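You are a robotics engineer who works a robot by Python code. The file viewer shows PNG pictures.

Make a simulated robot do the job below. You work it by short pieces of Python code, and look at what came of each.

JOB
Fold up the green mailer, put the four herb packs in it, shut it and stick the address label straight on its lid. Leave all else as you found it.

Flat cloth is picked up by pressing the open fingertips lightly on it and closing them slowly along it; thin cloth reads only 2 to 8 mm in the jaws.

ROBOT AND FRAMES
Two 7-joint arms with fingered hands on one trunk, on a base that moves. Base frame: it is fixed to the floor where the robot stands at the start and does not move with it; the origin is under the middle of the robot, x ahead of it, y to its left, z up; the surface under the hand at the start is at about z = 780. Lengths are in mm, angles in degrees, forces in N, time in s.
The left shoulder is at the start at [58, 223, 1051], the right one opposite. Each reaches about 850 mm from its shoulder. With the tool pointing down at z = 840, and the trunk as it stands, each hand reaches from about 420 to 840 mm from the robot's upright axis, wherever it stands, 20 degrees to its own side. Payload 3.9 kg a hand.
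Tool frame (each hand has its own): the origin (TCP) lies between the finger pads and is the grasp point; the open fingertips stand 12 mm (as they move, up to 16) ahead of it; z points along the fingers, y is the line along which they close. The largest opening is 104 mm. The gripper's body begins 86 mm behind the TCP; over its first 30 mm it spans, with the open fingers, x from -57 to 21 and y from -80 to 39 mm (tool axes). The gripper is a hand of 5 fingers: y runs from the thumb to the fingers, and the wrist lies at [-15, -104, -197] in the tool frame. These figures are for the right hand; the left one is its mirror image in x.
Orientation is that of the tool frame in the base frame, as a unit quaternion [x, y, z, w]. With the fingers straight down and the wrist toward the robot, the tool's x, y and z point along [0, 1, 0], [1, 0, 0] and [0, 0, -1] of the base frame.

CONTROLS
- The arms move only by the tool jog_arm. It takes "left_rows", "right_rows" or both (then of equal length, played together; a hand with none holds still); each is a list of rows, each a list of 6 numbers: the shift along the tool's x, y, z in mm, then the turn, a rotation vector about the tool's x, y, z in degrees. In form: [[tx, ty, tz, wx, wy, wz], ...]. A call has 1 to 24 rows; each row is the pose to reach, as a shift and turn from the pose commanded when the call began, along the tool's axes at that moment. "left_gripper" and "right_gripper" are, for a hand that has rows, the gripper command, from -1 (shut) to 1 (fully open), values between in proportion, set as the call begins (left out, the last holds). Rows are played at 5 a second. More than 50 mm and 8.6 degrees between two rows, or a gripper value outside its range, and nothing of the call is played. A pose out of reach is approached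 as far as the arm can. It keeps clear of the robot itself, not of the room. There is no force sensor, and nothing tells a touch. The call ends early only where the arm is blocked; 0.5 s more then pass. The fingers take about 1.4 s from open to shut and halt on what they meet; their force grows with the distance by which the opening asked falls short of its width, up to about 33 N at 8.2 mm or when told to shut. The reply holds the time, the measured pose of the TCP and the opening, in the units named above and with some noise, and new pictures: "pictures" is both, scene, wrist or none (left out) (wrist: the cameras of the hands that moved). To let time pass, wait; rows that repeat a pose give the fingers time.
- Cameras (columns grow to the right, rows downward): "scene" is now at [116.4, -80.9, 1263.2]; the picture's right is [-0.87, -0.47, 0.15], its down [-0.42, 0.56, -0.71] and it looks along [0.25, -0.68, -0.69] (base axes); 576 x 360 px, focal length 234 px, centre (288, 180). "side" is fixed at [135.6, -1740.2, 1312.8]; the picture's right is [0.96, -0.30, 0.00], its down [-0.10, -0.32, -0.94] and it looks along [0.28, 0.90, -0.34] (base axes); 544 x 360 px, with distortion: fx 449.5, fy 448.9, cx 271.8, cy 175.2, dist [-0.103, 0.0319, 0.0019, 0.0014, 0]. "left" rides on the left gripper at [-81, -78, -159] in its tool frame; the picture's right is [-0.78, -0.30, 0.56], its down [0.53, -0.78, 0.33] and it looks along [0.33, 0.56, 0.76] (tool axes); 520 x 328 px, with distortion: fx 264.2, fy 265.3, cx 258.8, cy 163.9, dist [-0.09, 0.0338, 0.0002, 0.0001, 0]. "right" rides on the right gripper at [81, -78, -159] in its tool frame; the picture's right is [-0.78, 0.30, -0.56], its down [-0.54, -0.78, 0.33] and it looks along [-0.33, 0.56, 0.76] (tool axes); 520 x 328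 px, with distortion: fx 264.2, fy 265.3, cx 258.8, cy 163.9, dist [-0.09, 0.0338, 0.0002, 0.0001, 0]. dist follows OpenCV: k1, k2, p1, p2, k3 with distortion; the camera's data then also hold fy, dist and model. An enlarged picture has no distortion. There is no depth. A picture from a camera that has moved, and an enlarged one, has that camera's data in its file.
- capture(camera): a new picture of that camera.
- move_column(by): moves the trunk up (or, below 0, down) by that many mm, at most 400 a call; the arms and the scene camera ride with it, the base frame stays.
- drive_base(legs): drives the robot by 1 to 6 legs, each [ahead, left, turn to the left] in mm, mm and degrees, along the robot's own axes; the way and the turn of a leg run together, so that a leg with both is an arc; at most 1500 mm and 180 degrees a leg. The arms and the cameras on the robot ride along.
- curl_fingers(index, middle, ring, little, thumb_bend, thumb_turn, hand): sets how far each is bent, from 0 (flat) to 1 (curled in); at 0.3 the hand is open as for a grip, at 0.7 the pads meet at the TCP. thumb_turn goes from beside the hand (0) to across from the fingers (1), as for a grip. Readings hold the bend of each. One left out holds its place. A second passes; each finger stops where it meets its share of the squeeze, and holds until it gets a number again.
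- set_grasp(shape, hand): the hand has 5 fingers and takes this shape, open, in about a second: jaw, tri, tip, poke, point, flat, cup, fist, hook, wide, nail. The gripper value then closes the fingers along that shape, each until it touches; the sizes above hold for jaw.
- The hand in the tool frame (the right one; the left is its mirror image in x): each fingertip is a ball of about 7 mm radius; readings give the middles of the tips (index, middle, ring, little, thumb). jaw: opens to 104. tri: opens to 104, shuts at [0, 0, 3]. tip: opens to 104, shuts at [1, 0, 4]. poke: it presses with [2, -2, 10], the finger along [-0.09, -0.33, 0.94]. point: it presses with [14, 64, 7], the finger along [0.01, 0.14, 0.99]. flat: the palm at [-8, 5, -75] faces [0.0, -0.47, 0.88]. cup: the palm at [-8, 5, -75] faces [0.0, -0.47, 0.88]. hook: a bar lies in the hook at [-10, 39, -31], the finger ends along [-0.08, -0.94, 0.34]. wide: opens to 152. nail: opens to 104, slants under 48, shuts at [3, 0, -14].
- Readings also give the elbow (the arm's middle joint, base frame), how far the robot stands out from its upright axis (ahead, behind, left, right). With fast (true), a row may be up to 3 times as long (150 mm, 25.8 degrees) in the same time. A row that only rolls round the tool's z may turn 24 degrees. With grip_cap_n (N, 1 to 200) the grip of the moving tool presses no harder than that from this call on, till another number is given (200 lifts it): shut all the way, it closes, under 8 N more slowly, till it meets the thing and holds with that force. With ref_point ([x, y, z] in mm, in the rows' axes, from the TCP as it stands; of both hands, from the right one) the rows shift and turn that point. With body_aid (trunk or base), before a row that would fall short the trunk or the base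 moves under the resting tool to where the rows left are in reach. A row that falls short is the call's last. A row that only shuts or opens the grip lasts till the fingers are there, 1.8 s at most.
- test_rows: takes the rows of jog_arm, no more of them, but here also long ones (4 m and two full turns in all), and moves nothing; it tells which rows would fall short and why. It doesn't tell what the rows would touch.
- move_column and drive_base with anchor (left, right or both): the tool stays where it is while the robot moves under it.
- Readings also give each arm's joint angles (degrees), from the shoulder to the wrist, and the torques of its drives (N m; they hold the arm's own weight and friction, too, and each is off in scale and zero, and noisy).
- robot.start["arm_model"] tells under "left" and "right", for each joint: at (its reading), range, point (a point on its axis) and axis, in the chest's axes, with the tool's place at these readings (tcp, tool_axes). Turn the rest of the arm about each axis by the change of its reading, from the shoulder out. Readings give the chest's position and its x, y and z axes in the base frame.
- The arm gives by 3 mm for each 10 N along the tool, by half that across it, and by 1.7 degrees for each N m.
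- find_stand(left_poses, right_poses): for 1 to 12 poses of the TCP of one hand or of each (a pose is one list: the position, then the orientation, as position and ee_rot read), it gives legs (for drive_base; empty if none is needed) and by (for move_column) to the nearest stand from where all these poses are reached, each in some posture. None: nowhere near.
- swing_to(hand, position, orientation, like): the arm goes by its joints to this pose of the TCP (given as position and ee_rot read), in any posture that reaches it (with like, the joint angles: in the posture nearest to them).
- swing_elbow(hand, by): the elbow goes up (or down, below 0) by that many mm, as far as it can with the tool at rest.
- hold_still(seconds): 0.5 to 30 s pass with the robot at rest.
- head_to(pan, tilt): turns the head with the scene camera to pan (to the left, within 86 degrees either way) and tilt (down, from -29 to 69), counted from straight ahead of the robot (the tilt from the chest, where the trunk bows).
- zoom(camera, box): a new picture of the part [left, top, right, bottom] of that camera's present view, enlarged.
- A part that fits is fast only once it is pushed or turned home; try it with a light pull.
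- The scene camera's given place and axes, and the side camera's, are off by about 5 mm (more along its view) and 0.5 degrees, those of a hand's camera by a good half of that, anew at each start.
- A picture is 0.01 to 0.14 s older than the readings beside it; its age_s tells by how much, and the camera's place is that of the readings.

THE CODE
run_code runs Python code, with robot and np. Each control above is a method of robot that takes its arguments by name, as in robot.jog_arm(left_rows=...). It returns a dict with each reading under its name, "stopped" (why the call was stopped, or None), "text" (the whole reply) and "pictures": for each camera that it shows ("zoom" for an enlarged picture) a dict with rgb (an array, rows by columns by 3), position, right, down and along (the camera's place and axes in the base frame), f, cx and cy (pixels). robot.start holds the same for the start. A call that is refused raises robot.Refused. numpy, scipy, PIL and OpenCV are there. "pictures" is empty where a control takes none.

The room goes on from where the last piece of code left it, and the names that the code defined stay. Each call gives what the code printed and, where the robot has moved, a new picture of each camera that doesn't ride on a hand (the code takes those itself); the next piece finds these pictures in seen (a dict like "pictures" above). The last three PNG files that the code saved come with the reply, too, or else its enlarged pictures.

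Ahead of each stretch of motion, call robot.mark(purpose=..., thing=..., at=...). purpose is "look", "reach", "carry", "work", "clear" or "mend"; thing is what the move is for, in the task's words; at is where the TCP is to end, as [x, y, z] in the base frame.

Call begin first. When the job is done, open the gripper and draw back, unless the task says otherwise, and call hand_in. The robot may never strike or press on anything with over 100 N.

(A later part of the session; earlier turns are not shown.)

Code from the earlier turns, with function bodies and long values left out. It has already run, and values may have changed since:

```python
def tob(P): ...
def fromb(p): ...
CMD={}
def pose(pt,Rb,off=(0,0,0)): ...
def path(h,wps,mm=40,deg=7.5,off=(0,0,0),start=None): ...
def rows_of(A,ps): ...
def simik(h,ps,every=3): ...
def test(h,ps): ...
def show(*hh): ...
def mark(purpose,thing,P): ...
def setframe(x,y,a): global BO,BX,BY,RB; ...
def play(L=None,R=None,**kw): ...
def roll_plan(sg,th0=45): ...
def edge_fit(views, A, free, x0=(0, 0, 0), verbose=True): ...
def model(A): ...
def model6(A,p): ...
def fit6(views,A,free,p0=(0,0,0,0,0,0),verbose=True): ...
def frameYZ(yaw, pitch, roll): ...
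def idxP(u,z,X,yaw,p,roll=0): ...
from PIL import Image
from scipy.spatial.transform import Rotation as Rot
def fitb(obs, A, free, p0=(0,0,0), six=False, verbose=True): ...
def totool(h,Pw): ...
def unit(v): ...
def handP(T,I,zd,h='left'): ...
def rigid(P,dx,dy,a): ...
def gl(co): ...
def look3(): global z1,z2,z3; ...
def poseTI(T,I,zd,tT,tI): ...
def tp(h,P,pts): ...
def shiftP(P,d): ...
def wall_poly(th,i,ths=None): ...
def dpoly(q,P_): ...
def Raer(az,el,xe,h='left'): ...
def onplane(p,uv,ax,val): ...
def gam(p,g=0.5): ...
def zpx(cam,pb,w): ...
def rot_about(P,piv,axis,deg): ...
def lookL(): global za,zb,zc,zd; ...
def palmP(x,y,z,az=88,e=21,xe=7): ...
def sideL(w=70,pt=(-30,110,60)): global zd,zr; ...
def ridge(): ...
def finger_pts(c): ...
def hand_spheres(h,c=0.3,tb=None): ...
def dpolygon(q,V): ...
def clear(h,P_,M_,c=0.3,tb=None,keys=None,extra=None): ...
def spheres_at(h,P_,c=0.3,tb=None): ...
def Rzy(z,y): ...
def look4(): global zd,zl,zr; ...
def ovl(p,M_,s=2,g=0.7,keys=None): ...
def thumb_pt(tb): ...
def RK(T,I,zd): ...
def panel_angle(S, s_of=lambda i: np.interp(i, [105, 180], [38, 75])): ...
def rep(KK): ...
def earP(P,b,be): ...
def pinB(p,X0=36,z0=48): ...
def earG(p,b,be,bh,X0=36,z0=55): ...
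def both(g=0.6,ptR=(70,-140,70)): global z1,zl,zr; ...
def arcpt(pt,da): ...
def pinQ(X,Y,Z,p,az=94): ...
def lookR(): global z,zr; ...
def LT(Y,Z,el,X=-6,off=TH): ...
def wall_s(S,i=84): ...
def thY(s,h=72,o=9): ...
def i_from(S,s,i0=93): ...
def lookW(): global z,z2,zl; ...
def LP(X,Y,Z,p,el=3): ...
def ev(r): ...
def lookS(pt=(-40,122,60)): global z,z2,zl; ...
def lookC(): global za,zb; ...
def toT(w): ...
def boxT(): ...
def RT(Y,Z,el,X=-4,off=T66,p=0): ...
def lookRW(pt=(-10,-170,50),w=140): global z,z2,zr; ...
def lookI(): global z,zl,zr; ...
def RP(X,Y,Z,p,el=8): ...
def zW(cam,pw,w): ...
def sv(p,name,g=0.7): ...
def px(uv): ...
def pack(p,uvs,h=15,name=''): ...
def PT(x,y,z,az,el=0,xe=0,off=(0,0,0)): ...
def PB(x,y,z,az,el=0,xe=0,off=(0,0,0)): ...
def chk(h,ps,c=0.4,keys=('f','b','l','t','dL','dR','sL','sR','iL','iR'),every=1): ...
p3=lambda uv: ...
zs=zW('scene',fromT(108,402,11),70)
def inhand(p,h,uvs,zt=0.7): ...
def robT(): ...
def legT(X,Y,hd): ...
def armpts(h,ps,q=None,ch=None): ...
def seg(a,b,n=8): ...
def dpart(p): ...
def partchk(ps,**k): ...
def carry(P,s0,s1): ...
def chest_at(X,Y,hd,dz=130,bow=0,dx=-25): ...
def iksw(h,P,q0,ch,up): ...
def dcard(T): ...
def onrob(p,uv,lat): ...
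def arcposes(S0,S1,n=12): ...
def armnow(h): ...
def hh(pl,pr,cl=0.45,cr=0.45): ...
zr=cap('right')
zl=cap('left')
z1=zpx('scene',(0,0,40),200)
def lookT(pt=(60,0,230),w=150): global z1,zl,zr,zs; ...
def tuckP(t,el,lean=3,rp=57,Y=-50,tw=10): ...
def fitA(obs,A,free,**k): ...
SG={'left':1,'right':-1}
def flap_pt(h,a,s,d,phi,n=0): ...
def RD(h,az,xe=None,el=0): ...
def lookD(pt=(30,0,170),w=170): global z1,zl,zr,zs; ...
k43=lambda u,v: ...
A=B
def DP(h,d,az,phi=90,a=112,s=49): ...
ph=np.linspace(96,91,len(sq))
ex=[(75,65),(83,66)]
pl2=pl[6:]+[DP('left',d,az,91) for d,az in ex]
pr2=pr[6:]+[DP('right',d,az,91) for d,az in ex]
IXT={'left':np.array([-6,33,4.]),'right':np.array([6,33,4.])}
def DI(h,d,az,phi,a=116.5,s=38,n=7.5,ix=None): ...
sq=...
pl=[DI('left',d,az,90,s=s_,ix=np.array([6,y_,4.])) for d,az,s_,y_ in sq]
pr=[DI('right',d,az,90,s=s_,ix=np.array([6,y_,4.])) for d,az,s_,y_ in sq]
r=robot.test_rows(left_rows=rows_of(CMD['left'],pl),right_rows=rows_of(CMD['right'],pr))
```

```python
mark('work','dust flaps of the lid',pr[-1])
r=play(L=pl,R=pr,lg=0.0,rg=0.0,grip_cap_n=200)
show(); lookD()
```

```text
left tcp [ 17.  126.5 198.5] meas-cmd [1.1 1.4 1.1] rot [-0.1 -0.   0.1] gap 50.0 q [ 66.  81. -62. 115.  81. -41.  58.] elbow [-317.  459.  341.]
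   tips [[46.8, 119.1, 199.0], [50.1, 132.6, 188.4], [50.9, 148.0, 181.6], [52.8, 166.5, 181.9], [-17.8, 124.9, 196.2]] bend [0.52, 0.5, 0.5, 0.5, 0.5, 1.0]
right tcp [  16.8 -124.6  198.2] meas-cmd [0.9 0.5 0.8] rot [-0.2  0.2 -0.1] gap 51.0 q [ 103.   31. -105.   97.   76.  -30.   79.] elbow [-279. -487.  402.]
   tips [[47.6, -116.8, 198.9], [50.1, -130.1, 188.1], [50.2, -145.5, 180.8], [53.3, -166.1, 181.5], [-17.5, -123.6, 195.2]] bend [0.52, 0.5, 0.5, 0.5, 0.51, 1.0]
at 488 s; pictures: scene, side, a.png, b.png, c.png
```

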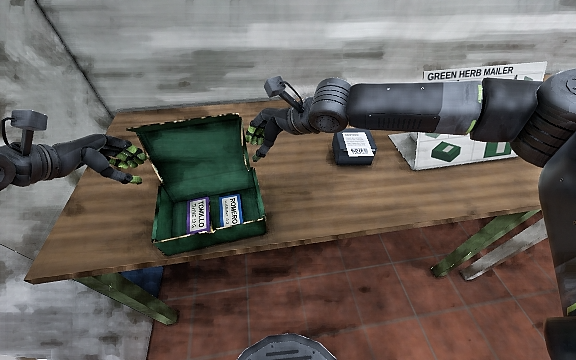

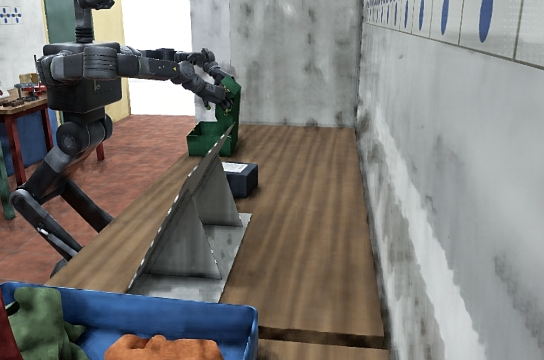

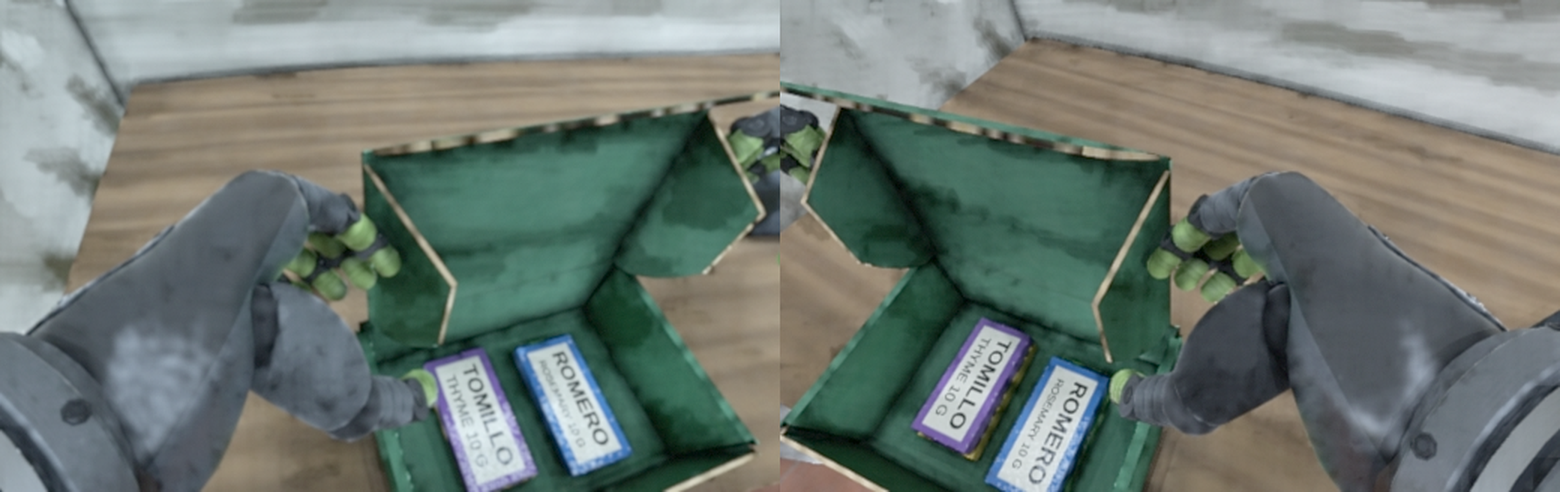

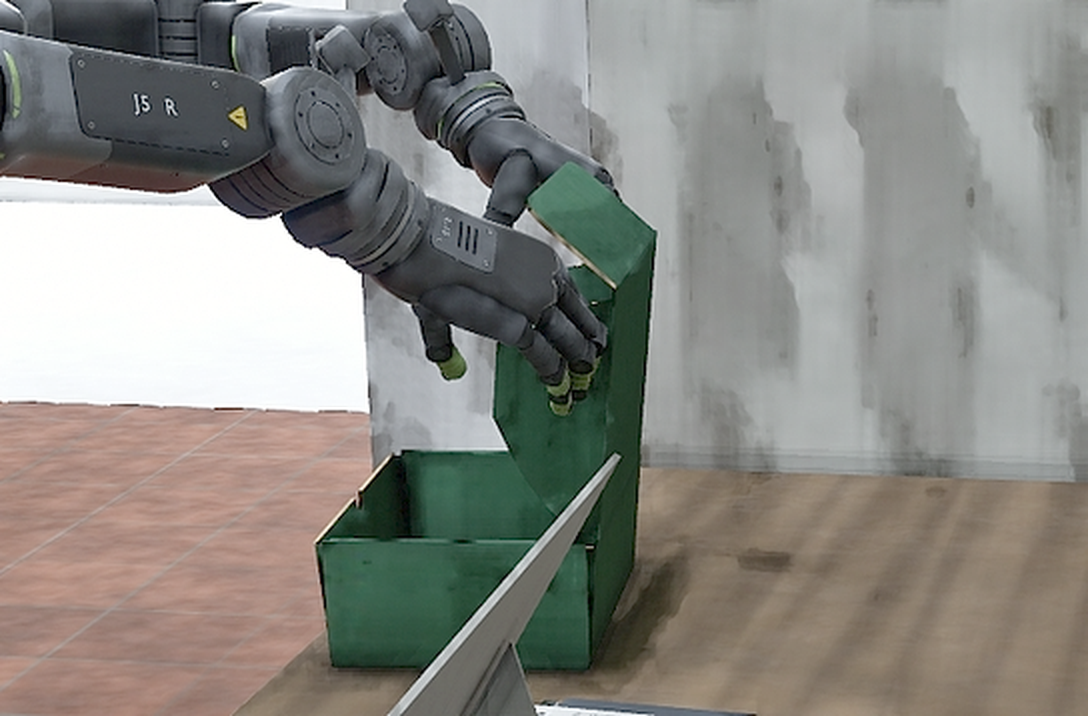

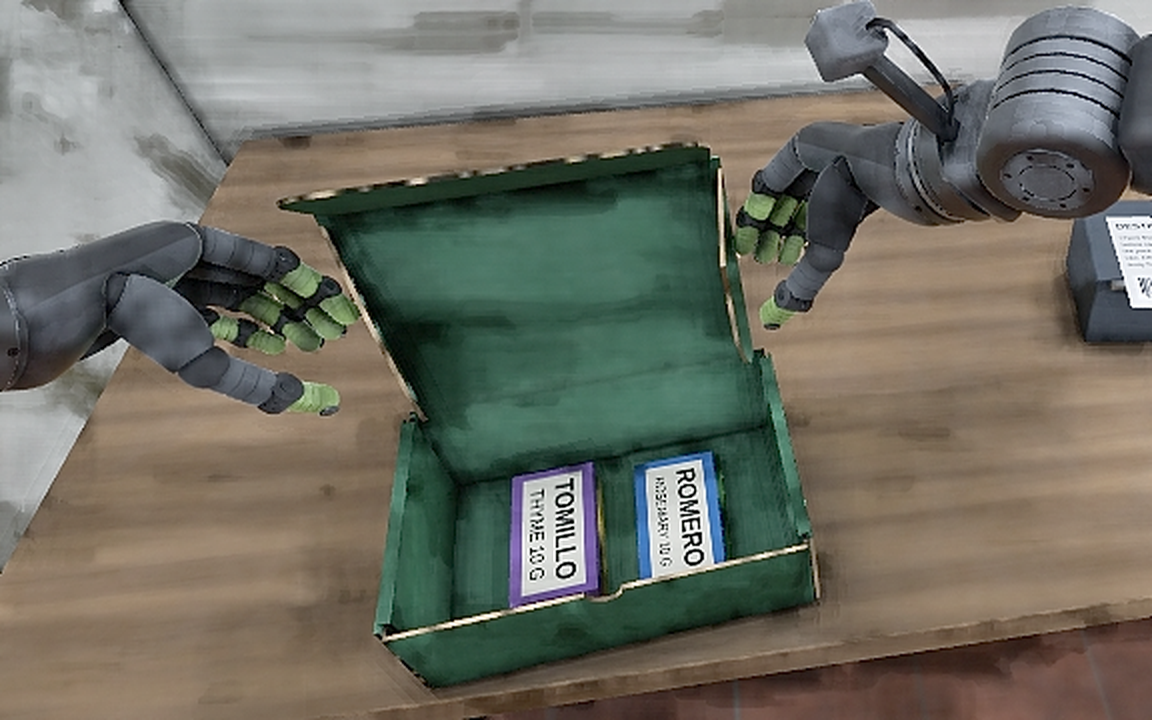

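```python
A.update(dL=100,dR=100,l=-3,t=56)
obs=[(z1,'f',2,(382,639)),(z1,'f',1,(808,546)),(z1,'l',1,(717,157)),(z1,'l',2,(313,215)),(z1,'sR',0,(820,599)),(z1,'f',3,(433,687)),
 (zl,'dL',5,k43(453,285)),(zl,'dL',4,k43(442,346)),(zl,'dR',5,k43(762,214)),(zl,'dR',4,k43(707,273)),(zl,'l',2,k43(364,152)),(zl,'f',1,k43(755,445)),
 (zr,'dR',5,k43(316,303)),(zr,'dR',4,k43(328,362)),(zr,'dL',5,k43(25,201)),(zr,'dL',4,k43(82,263)),(zr,'l',1,k43(389,158)),(zs,'sR',0,(330,667)),(zs,'sR',1,(590,668)),(zs,'sR',3,(320,541))]
x,B,M_=fitb(obs,A,['f','l','dL','dR'],(-10,4,0))
Image.fromarray(ovl(z1,M_,keys=['base','f','b','l','t','sL','sR','dL','dR'])).save('c.png')
Image.fromarray(ovl(zr,M_,keys=['base','f','b','l','t','sL','sR','dL','dR'])).save('b.png')
Image.fromarray(ovl(zs,M_,keys=['base','f','b','l','t','sL','sR','dL','dR'])).save('a.png')
```

```text
pose [-19.2   6.4  -1.3] {'f': np.float64(86.6), 'l': np.float64(-5.9), 'dL': np.float64(111.4), 'dR': np.float64(98.3)}
res [[-0.9, -0.8], [-1.0, -2.0], [-0.1, 2.7], [1.6, 3.0], [-2.1, 0.6], [1.4, 0.3], [1.7, -0.9], [0.3, -0.4], [0.4, -2.3], [-2.0, 0.2], [-0.0, 2.3], [-0.2, 2.5], [0.3, -0.5], [1.0, 0.2], [0.1, -0.6], [-2.8, 0.7], [1.1, 2.4], [0.5, -0.5], [0.2, 0.5], [1.6, 0.7]]
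at 488 s; pictures: c.png, b.png, a.png
```

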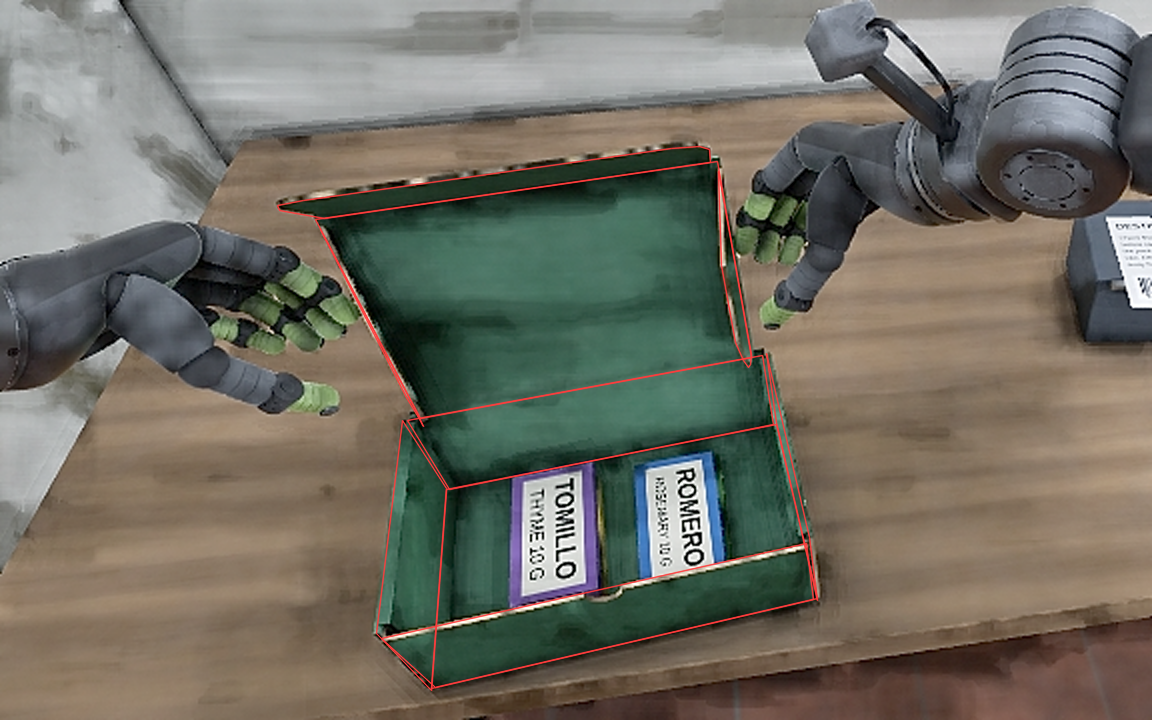

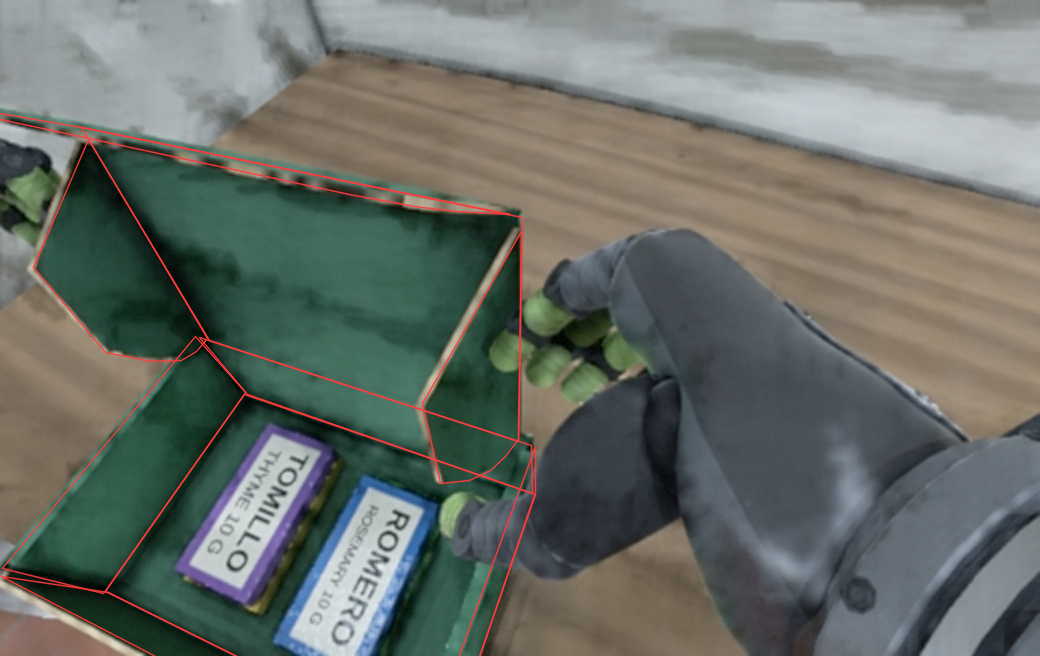

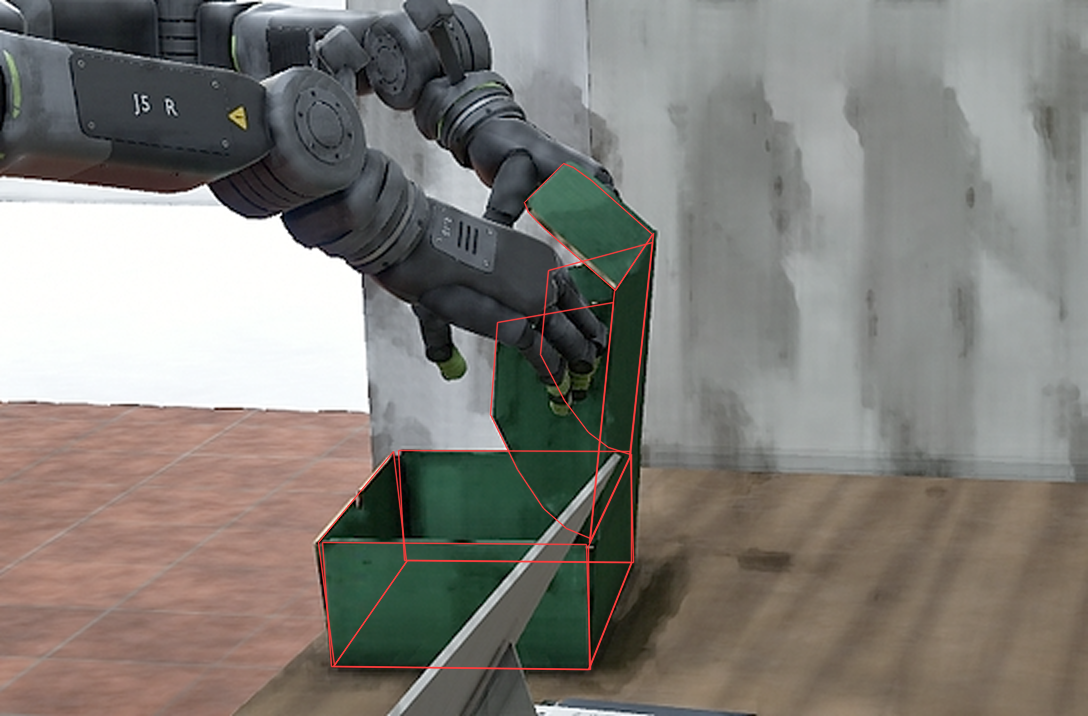

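```python
setframe(*x[:3]); A=B; A['b']=87.5; A['l']=-4.3; M=model(A); HG=M['l'][0][[0,2]]; print(HG,boxT())
C0={h:CMD[h] for h in SG}; TP={h:tob(CMD[h][0]+CMD[h][1]@np.array([-6*SG[h],30.5,4])) for h in SG}; print(TP)
def lowP(h,dphi,dx=0,dy=0):
    v=TP[h][[0,2]]-HG; a=np.radians(dphi); w=np.array([v[0]*np.cos(a)-v[1]*np.sin(a),v[0]*np.sin(a)+v[1]*np.cos(a)])-v
    return shiftP(C0[h],(w[0]+dx,dy,w[1]))
PHI0=96.8
ds=np.linspace(0,PHI0-58,8)[1:]; ds2=np.linspace(PHI0-58,PHI0-31,6)[1:]
pl=[lowP('left',d) for d in ds]; pr=[lowP('right',d) for d in ds]
pl2=[lowP('left',d) for d in ds2]; pr2=[lowP('right',d) for d in ds2]
r=robot.test_rows(left_rows=rows_of(CMD['left'],pl+pl2),right_rows=rows_of(CMD['right'],pr+pr2)); print([l[:200] for l in r['text'].split('\n') if 'fingertips' not in l]); simik('left',pl+pl2,3); partchk(pl+pl2)
assert r['text'].startswith('every')
mark('work','lid of the mailer',pr2[-1])
r=play(L=pl,R=pr)
show(); lookD((0,0,130))
```

```text
[84.98955099 81.42385773] (array([-109.6,   56.1,    0. ]), np.float64(6.4))
{'left': array([ 63.06391871, 112.27544784, 197.972586  ]), 'right': array([  68.19751861, -122.28986403,  197.972586  ])}
['every row is in reach']
0 [ 65.  82. -62. 117.  79. -40.  61.] 0.0 elbow [-313.  450.  337.] wrist [-84. 252. 341.]
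3 [ 62.  86. -64. 123.  75. -36.  66.] 0.0 elbow [-336.  458.  347.] wrist [-115.  252.  327.]
6 [ 59.  90. -67. 128.  68. -31.  71.] 0.0 elbow [-353.  463.  355.] wrist [-141.  252.  304.]
9 [ 56.  91. -71. 130.  57. -26.  78.] 0.0 elbow [-359.  464.  357.] wrist [-159.  252.  276.]
11 [ 53.  91. -73. 130.  49. -23.  84.] 0.0 elbow [-358.  464.  355.] wrist [-166.  252.  255.]
[(110, 0), (113, 0), (117, 0), (121, 0), (125, 0), (129, 0), (133, 0), (136, 0), (138, 0), (140, 0), (141, 0), (141, 0)]
left tcp [-35.6 120.3 157.3] meas-cmd [ 0.1  1.  -0.7] rot [-0.1 -0.2 -0. ] gap 52.2 q [ 59.  91. -66. 128.  70. -31.  70.] elbow [-355.  461.  355.]
   tips [[-3.2, 113.5, 157.8], [-2.6, 127.1, 147.2], [-2.1, 142.5, 140.5], [-0.6, 161.0, 140.7], [-70.4, 118.1, 154.9]] bend [0.5, 0.5, 0.5, 0.5, 0.5, 1.0]
right tcp [ -31.8 -131.   160.4] meas-cmd [-0.5 -0.3 -0.8] rot [-0.4  0.2 -0.2] gap 51.8 q [  98.   38. -105.  114.   54.  -35.   98.] elbow [-272. -529.  373.]
   tips [[0.7, -122.5, 160.8], [1.5, -135.8, 150.3], [1.9, -151.3, 143.1], [5.5, -171.8, 143.8], [-66.2, -130.7, 157.4]] bend [0.5, 0.5, 0.5, 0.5, 0.51, 1.0]
at 490 s; pictures: scene, side, a.png, b.png, c.png
```

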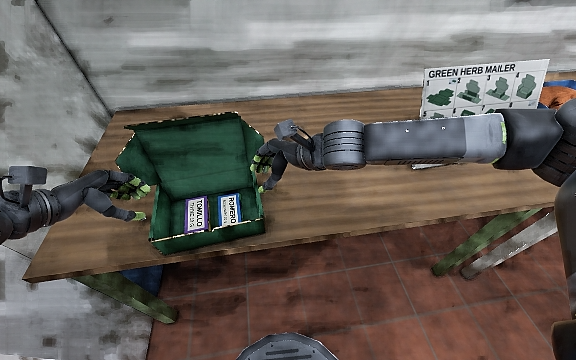

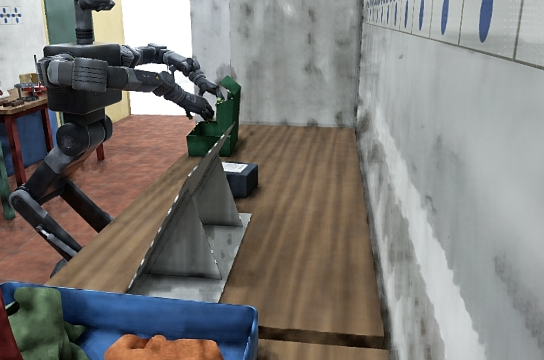

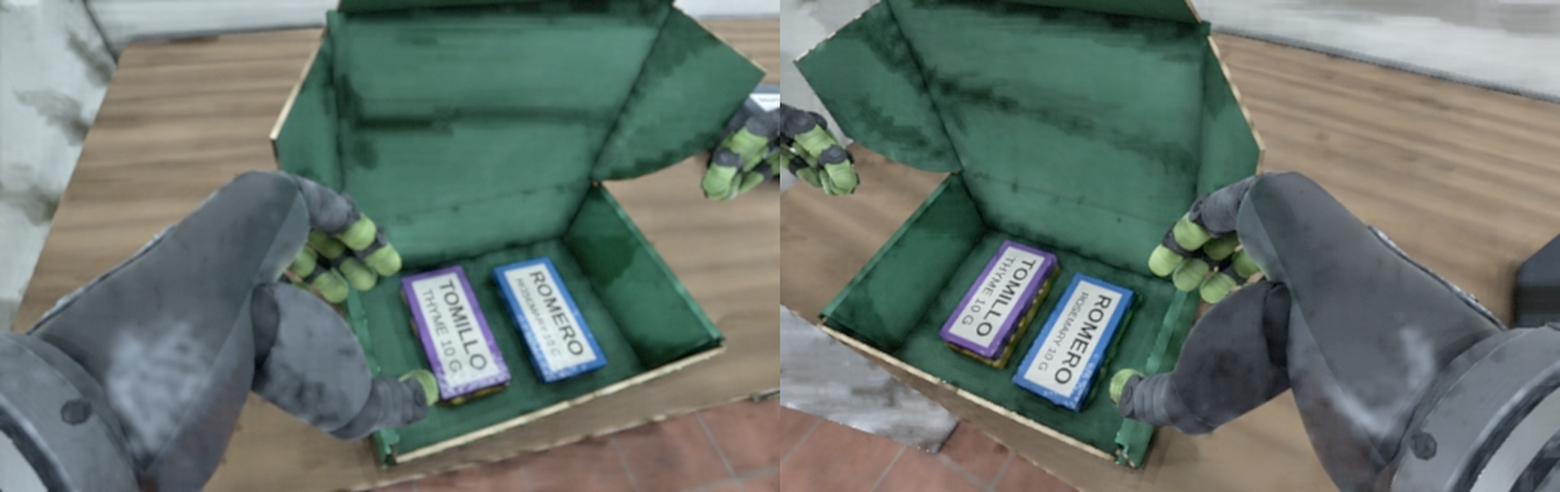

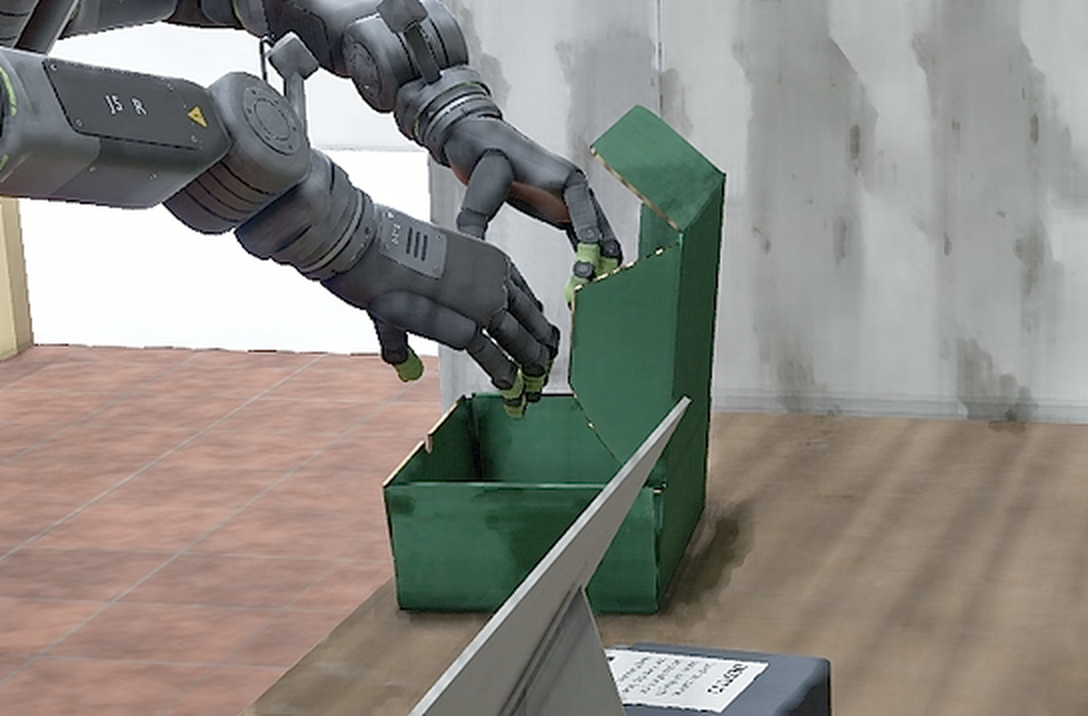

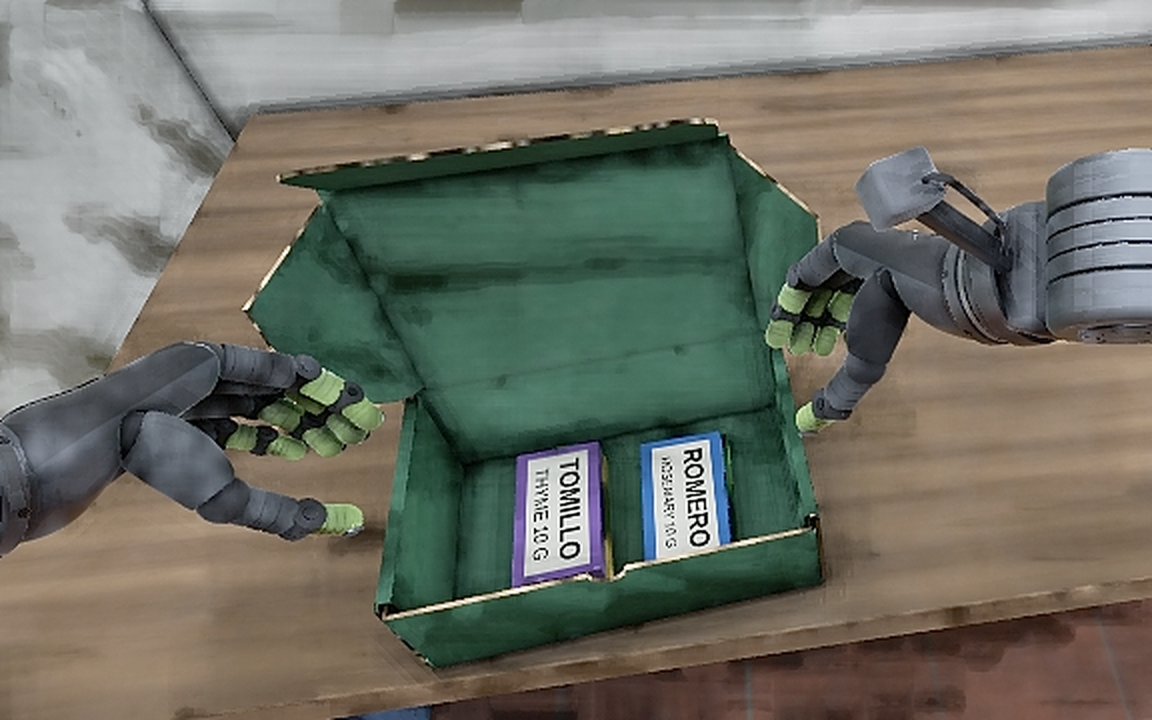

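```python
A.update(dL=58,dR=54,l=-3,t=56)
obs=[(z1,'f',2,(384,620)),(z1,'f',1,(818,528)),(z1,'l',1,(728,134)),(z1,'l',2,(318,191)),(z1,'sR',0,(822,582)),(z1,'f',3,(433,668)),(z1,'dL',5,(245,310)),(z1,'dR',5,(818,216)),
 (zl,'dL',5,k43(272,137)),(zl,'dR',5,k43(765,73)),(zl,'l',2,k43(327,12)),(zl,'f',1,k43(722,341)),(zl,'f',2,k43(390,463)),
 (zr,'dR',5,k43(483,150)),(zr,'dL',5,k43(15,61)),(zr,'l',1,k43(430,24)),(zr,'f',2,k43(41,321)),(zs,'sR',0,(399,609)),(zs,'sR',1,(659,612)),(zs,'sR',3,(389,485)),(zs,'dR',5,(576,291)),(zs,'dR',4,(570,384))]
x,B,M_=fitb(obs,A,['f','l','dL','dR'],(0,0,0))
setframe(*x[:3]); A=B; M=model(A); HG=M['l'][0][[0,2]]; print(HG,boxT(),[toT(fromb(v)).round() for v in M['base']])
def FP(h,d,az,phi,piv=0,dx=0,a=108,s=53,xe=38,phi0=95):
    R=Rot.from_euler('y',-(phi0-phi-piv)+(phi0-90),degrees=True).as_matrix()@RD(h,az,xe)
    return pose(flap_pt(h,a,s,d,phi)+np.array([dx,0,0]),R,(0,-3,3.5))
for xe,azf,piv,dx in [(38,66,0,70),(30,66,0,70),(25,62,0,70),(25,62,15,70),(25,62,0,120)]:
    print('---',xe,azf,piv,dx)
    for h in SG:
        sq=[(56,52,95,0,0),(75,58,95,0,dx*.5),(93,azf,90,0,dx),(93,azf,75,piv*.3,dx),(93,azf,60,piv*.7,dx),(93,azf,45,piv,dx)]
        ps=[FP(h,d,az,ph,pv,dx_,xe=xe) for d,az,ph,pv,dx_ in sq]
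        o=armpts(h,path(h,[ps[0]])+ps)[-6:]
        for k in (0,2,4,5):
            d,az,ph,pv,dx_=sq[k]; q,e,T=o[k]; B=dict(A); B.update(dL=d,dR=d,l=180-A['b']-ph)
            print(h,sq[k][:3],q.round(),round(e),T[5].round(),round(min(dpart(p) for p in seg(T[2],T[3])+seg(T[3],T[5]))),clear(h,shiftP(ps[k],(-dx_,0,0)),model(B),0.7,keys=['f','l','t','s'+h[0].upper(),'i'+h[0].upper()]))
```

```text
pose [ 0.5  2.8 -0.7] {'f': np.float64(85.9), 'l': np.float64(-3.6), 'dL': np.float64(57.9), 'dR': np.float64(50.7)}
res [[-2.5, -2.8], [-3.8, -2.1], [-2.0, 2.0], [-0.5, 1.2], [0.9, -0.8], [2.6, -2.6], [-0.8, -0.8], [-0.6, -0.3], [1.0, 0.1], [0.3, -2.3], [-0.2, 2.7], [0.6, 3.4], [3.1, -4.9], [1.5, -1.2], [-0.1, 0.1], [0.4, 1.6], [-1.8, 0.9], [0.2, -0.4], [-0.4, -0.0], [1.3, -0.4], [-1.4, -2.4], [-1.4, -1.3]]
[84.98955099 81.42385773] (array([-109.3,   58.9,    0. ]), np.float64(5.7)) [array([-178.,  -77.,    2.]), array([-16., -60.,   2.]), array([-41., 194.,   2.]), array([-203.,  178.,    2.])]
--- 38 66 0 70
left (56, 52, 95) [ 69.  68. -61. 125.  41. -88. 125.] 0 [-229.  198.  356.] 94 {'Z': (171, 17)}
left (93, 66, 90) [  72.   52.  -66.  115.   28. -101.  137.] 0 [-179.  129.  338.] 134 {'Z': (167, 17)}
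left (93, 66, 60) [ 55.  56. -80. 127. -18. -99. 163.] 0 [-278.  119.  195.] 119 {'Z': (110, 23)}
left (93, 66, 45) [ 39.  52. -77. 119. -45. -97. 172.] 0 [-297.  117.  109.] 141 {'sL': (3, 23), 'iL': (10, 17), 'Z': (59, 39)}
right (56, 52, 95) [ 99.  18. -96. 102.  48. -85. 144.] 0 [-199. -101.  356.] 619 {'Z': (171, 17)}
right (93, 66, 90) [ 98.   3. -98.  84.  44. -91. 153.] 0 [-164.  -24.  338.] 542 {'Z': (167, 17)}
right (93, 66, 60) [  78.    6. -104.   99.   -2. -105.  172.] 0 [-263.  -33.  195.] 551 {'Z': (110, 23)}
right (93, 66, 45) [  61.    6. -101.   92.  -33. -104.  172.] 0 [-282.  -35.  109.] 553 {'sR': (3, 23), 'iR': (10, 17), 'Z': (59, 39)}
--- 30 66 0 70
left (56, 52, 95) [ 73.  64. -62. 121.  45. -96. 119.] 0 [-208.  186.  372.] 95 {'Z': (175, 17)}
left (93, 66, 90) [  75.   49.  -66.  110.   34. -106.  131.] 0 [-159.  122.  356.] 146 {'Z': (170, 17)}
left (93, 66, 60) [  59.   55.  -80.  127.   -8. -103.  157.] 0 [-269.  111.  220.] 122 {'Z': (115, 23)}
left (93, 66, 45) [  52.   53.  -88.  122.  -32. -104.  170.] 0 [-294.  109.  136.] 131 {'sL': (4, 23), 'iL': (11, 17), 'Z': (80, 23)}
right (56, 52, 95) [104.  14. -99.  97.  57. -86. 138.] 0 [-182.  -86.  372.] 604 {'Z': (175, 17)}
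right (93, 66, 90) [ 102.   -0. -101.   77.   55.  -91.  147.] 0 [-145.  -13.  356.] 531 {'Z': (170, 17)}
right (93, 66, 60) [  85.    3. -106.   98.   12. -106.  172.] 0 [-255.  -24.  220.] 542 {'Z': (115, 23)}
right (93, 66, 45) [  69.    4. -105.   94.  -18. -109.  172.] 0 [-281.  -26.  136.] 544 {'sR': (4, 23), 'iR': (11, 17), 'Z': (80, 23)}
--- 25 62 0 70
left (56, 52, 95) [  75.   61.  -63.  118.   47. -100.  115.] 0 [-195.  178.  380.] 101 {'Z': (177, 17)}
left (93, 62, 90) [  77.   49.  -67.  108.   38. -105.  124.] 0 [-149.  126.  365.] 147 {'Z': (172, 17)}
left (93, 62, 60) [  61.   56.  -79.  128.   -4. -102.  151.] 0 [-265.  115.  233.] 119 {'Z': (120, 23)}
left (93, 62, 45) [  53.   54.  -88.  124.  -29. -103.  163.] 0 [-293.  112.  149.] 126 {'sL': (9, 23), 'iL': (14, 17), 'Z': (84, 23)}
right (56, 52, 95) [ 106.   12. -101.   93.   63.  -86.  134.] 0 [-170.  -75.  380.] 593 {'Z': (177, 17)}
right (93, 62, 90) [ 104.   -1. -102.   75.   60.  -88.  139.] 0 [-135.  -15.  365.] 533 {'Z': (172, 17)}
right (93, 62, 60) [  93.    2. -111.   99.   22. -102.  172.] 0 [-251.  -26.  233.] 544 {'Z': (120, 23)}
right (93, 62, 45) [  76.    3. -110.   96.   -8. -109.  172.] 0 [-280.  -29.  149.] 547 {'sR': (9, 23), 'iR': (14, 17), 'Z': (84, 23)}
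--- 25 62 15 70
left (56, 52, 95) [  75.   61.  -63.  118.   47. -100.  115.] 0 [-195.  178.  380.] 101 {'Z': (177, 17)}
left (93, 62, 90) [  77.   49.  -67.  108.   38. -105.  124.] 0 [-149.  126.  365.] 147 {'Z': (172, 17)}
left (93, 62, 60) [  65.   56.  -75.  127.   11. -103.  144.] 0 [-246.  117.  269.] 120 {'t': (1, 28), 'Z': (126, 23)}
left (93, 62, 45) [  58.   56.  -82.  128.   -8. -102.  154.] 0 [-279.  113.  205.] 120 {'t': (-5, 28), 'sL': (12, 17), 'Z': (92, 23)}
right (56, 52, 95) [ 106.   12. -101.   93.   63.  -86.  134.] 0 [-170.  -75.  380.] 593 {'Z': (177, 17)}
right (93, 62, 90) [ 104.   -1. -102.   75.   60.  -88.  139.] 0 [-135.  -15.  365.] 533 {'Z': (172, 17)}
right (93, 62, 60) [  99.    2. -112.   97.   38.  -95.  169.] 0 [-232.  -25.  269.] 543 {'t': (1, 28), 'Z': (126, 23)}
right (93, 62, 45) [  87.    3. -111.   99.   17. -104.  172.] 0 [-265.  -28.  205.] 546 {'t': (-5, 28), 'sR': (12, 17), 'Z': (92, 23)}
--- 25 62 0 120
left (56, 52, 95) [  75.   61.  -63.  118.   47. -100.  115.] 0 [-195.  178.  380.] 101 {'Z': (177, 17)}
left (93, 62, 90) [ 79.  44. -68.  96.  36. -99. 119.] 0 [-99. 131. 365.] 167 {'Z': (172, 17)}
left (93, 62, 60) [ 63.  53. -77. 118.  -2. -95. 148.] 0 [-215.  120.  233.] 129 {'Z': (120, 23)}
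left (93, 62, 45) [ 55.  52. -84. 115. -25. -95. 163.] 0 [-244.  117.  149.] 134 {'sL': (9, 23), 'iL': (14, 17), 'Z': (84, 23)}
right (56, 52, 95) [ 106.   12. -101.   93.   63.  -86.  134.] 0 [-170.  -75.  380.] 593 {'Z': (177, 17)}
right (93, 62, 90) [ 102.   -6. -103.   58.   60.  -82.  130.] 0 [-85. -10. 365.] 528 {'Z': (172, 17)}
right (93, 62, 60) [  96.   -1. -115.   88.   26.  -92.  172.] 0 [-201.  -21.  233.] 539 {'Z': (120, 23)}
right (93, 62, 45) [  77.    2. -109.   86.   -6. -100.  172.] 0 [-230.  -24.  149.] 542 {'sR': (9, 23), 'iR': (14, 17), 'Z': (84, 23)}
at 490 s; pictures: none, as the robot has not moved
```

```python
XF=32; PH0=180-A['b']-A['l']; print(PH0)
def FP(h,d,az,phi,dx=0,a=111,s=52,xe=XF):
    R=Rot.from_euler('y',phi-90,degrees=True).as_matrix()@RD(h,az,xe)
    return pose(flap_pt(h,a,s,d,phi)+np.array([dx,0,0]),R,(0,-3,3.5))
D0={'left':A['dL'],'right':A['dR']}
G={h:FP(h,D0[h],D0[h]-4,PH0) for h in SG}
def back(P,d): return (P[0]-P[1][:,2]*d,P[1])
pa={h:path(h,[pose((-15,SG[h]*160,205),RD(h,25,35)),back(G[h],42),G[h]],mm=30,deg=8) for h in SG}
for h in SG: print(h); chk(h,pa[h],0.5)
partchk(pa['left'])
DX=80
def seqF(h):
    o=[FP(h,D0[h]+(96-D0[h])*t,D0[h]-4+(68-D0[h]+4)*t,PH0+(90-PH0)*t,DX*t) for t in np.linspace(0,1,8)[1:]]
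    return o,[FP(h,96,68,p,DX) for p in np.linspace(90,47,8)[1:]]
for h in SG:
    a,b=seqF(h); r=test(h,pa[h]+a+b); simik(h,pa[h]+a+b,6)
partchk(seqF('left')[0]+seqF('left')[1]); print(hh(seqF('left')[1],seqF('right')[1],0.7,0.7))
```

```text
96.09849116365471
left
1 [-26. 138. 181.] {'dL': (12, 4), 'Z': (156, 17)}
2 [-21. 149. 193.] {'dL': (12, 4), 'Z': (169, 17)}
3 [-15. 160. 205.] {'dL': (13, 5), 'Z': (181, 17)}
4 [ -1. 160. 213.] {'dL': (10, 5), 'Z': (189, 17)}
5 [ 12. 161. 221.] {'dL': (13, 5), 'Z': (197, 17)}
right
0 [ -26. -140.  172.] {'dR': (15, 10), 'Z': (147, 17)}
1 [ -23. -147.  183.] {'dR': (13, 4), 'Z': (158, 17)}
2 [ -19. -153.  194.] {'dR': (13, 4), 'Z': (169, 17)}
4 [   5. -163.  215.] {'dR': (5, 5), 'Z': (191, 17)}
[(137, 0), (140, 0), (142, 0), (142, 0), (130, 0), (115, 0), (96, 0), (92, 0), (94, 0), (97, 0)]
left every row is in reach
left fingertips at the last pose, as now bent (base frame): [[552.0, 186.0, 922.0], [550.0, 192.0, 907.0], [546.0, 201.0, 892.0], [535.0, 213.0, 883.0], [512.0, 136.0, 900.0]]
0 [ 60.  91. -65. 130.  62. -36.  81.] 0.0 elbow [-364.  457.  356.] wrist [-151.  245.  318.]
6 [ 74.  72. -58. 127.  51. -90. 115.] 0.0 elbow [-269.  419.  325.] wrist [-119.  166.  399.]
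12 [  75.   57.  -64.  117.   39. -101.  127.] 0.0 elbow [-204.  365.  299.] wrist [-68. 103. 367.]
18 [  70.   52.  -71.  119.   18. -104.  144.] 0.0 elbow [-192.  345.  272.] wrist [-89.  62. 306.]
23 [  54.   52.  -87.  121.  -29. -104.  171.] 0.0 elbow [-227.  351.  215.] wrist [-168.   62.  145.]
right every row is in reach
right fingertips at the last pose, as now bent (base frame): [[454.0, -83.0, 922.0], [449.0, -87.0, 906.0], [440.0, -90.0, 893.0], [424.0, -95.0, 882.0], [456.0, -19.0, 900.0]]
0 [  98.   38. -102.  116.   49.  -42.  106.] 0.0 elbow [-267. -534.  374.] wrist [-139. -264.  320.]
6 [107.  21. -96. 101.  60. -83. 131.] 0.0 elbow [-215. -450.  426.] wrist [ -94. -173.  411.]
12 [102.   7. -99.  87.  54. -87. 143.] 0.0 elbow [-185. -378.  402.] wrist [ -62. -104.  364.]
18 [  98.    1. -108.   92.   34.  -96.  172.] 0.0 elbow [-176. -343.  372.] wrist [-111.  -62.  277.]
22 [  69.    3. -103.   93.  -17. -108.  172.] 0.0 elbow [-210. -354.  217.] wrist [-168.  -62.  145.]
[(100, 0), (106, 0), (114, 0), (122, 0), (131, 0), (140, 0), (150, 0), (141, 0), (133, 0), (129, 0), (126, 0), (126, 0), (129, 0), (133, 0)]
[25, 25, 25, 25, 25, 25, 25]
at 490 s; pictures: scene, side
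```

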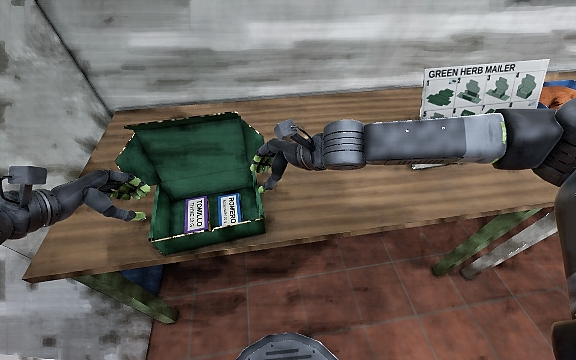

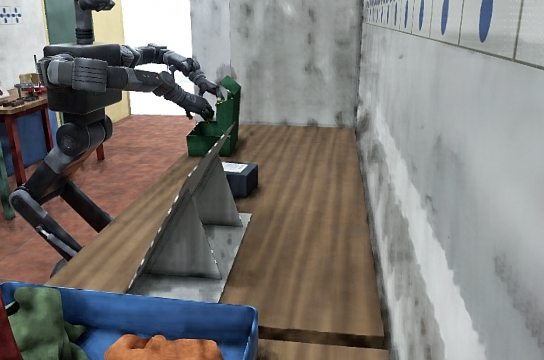

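```python
def FP(h,d,az,phi,dx=0,a=111,s=52,xe=38):
    R=Rot.from_euler('y',phi-90,degrees=True).as_matrix()@RD(h,az,xe)
    return pose(flap_pt(h,a,s,d,phi)+np.array([dx,0,0]),R,(0,-3,3.5))
G={h:FP(h,D0[h],D0[h]-2,PH0) for h in SG}
pa={h:path(h,[pose((-22,SG[h]*165,200),RD(h,22,38)),shiftP(back(G[h],42),(0,SG[h]*3,0)),G[h]],mm=30,deg=8) for h in SG}
for h in SG: print(h); chk(h,pa[h],0.5)
mark('mend','dust flaps of the lid',G['right'])
r=play(L=pa['left'],R=pa['right'])
show(); lookD()
```

```text
left
right
4 [  -6. -167.  208.] {'dR': (13, 5), 'Z': (183, 17)}
5 [  10. -169.  217.] {'dR': (12, 5), 'Z': (191, 17)}
left tcp [ 52.4 147.7 198.2] meas-cmd [-0.8 -0.6 -1. ] rot [-0.1  0.   0.1] gap 51.8 q [ 71.  66. -62. 125.  42. -93. 128.] elbow [-244.  397.  306.]
   tips [[76.2, 170.7, 196.0], [64.2, 178.8, 186.6], [51.0, 187.8, 181.3], [36.7, 199.5, 183.0], [34.5, 117.7, 197.9]] bend [0.5, 0.5, 0.5, 0.5, 0.5, 1.0]
right tcp [  58.  -152.8  197.1] meas-cmd [ 0.5  0.9 -1.7] rot [0.  0.2 0.1] gap 51.8 q [100.  19. -96. 101.  50. -81. 140.] elbow [-203. -444.  388.]
   tips [[85.0, -172.5, 194.7], [74.2, -181.6, 185.2], [61.9, -191.7, 179.2], [48.4, -207.5, 181.3], [36.2, -126.0, 196.4]] bend [0.5, 0.5, 0.5, 0.5, 0.51, 1.0]
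at 493 s; pictures: scene, side, a.png, b.png, c.png
```

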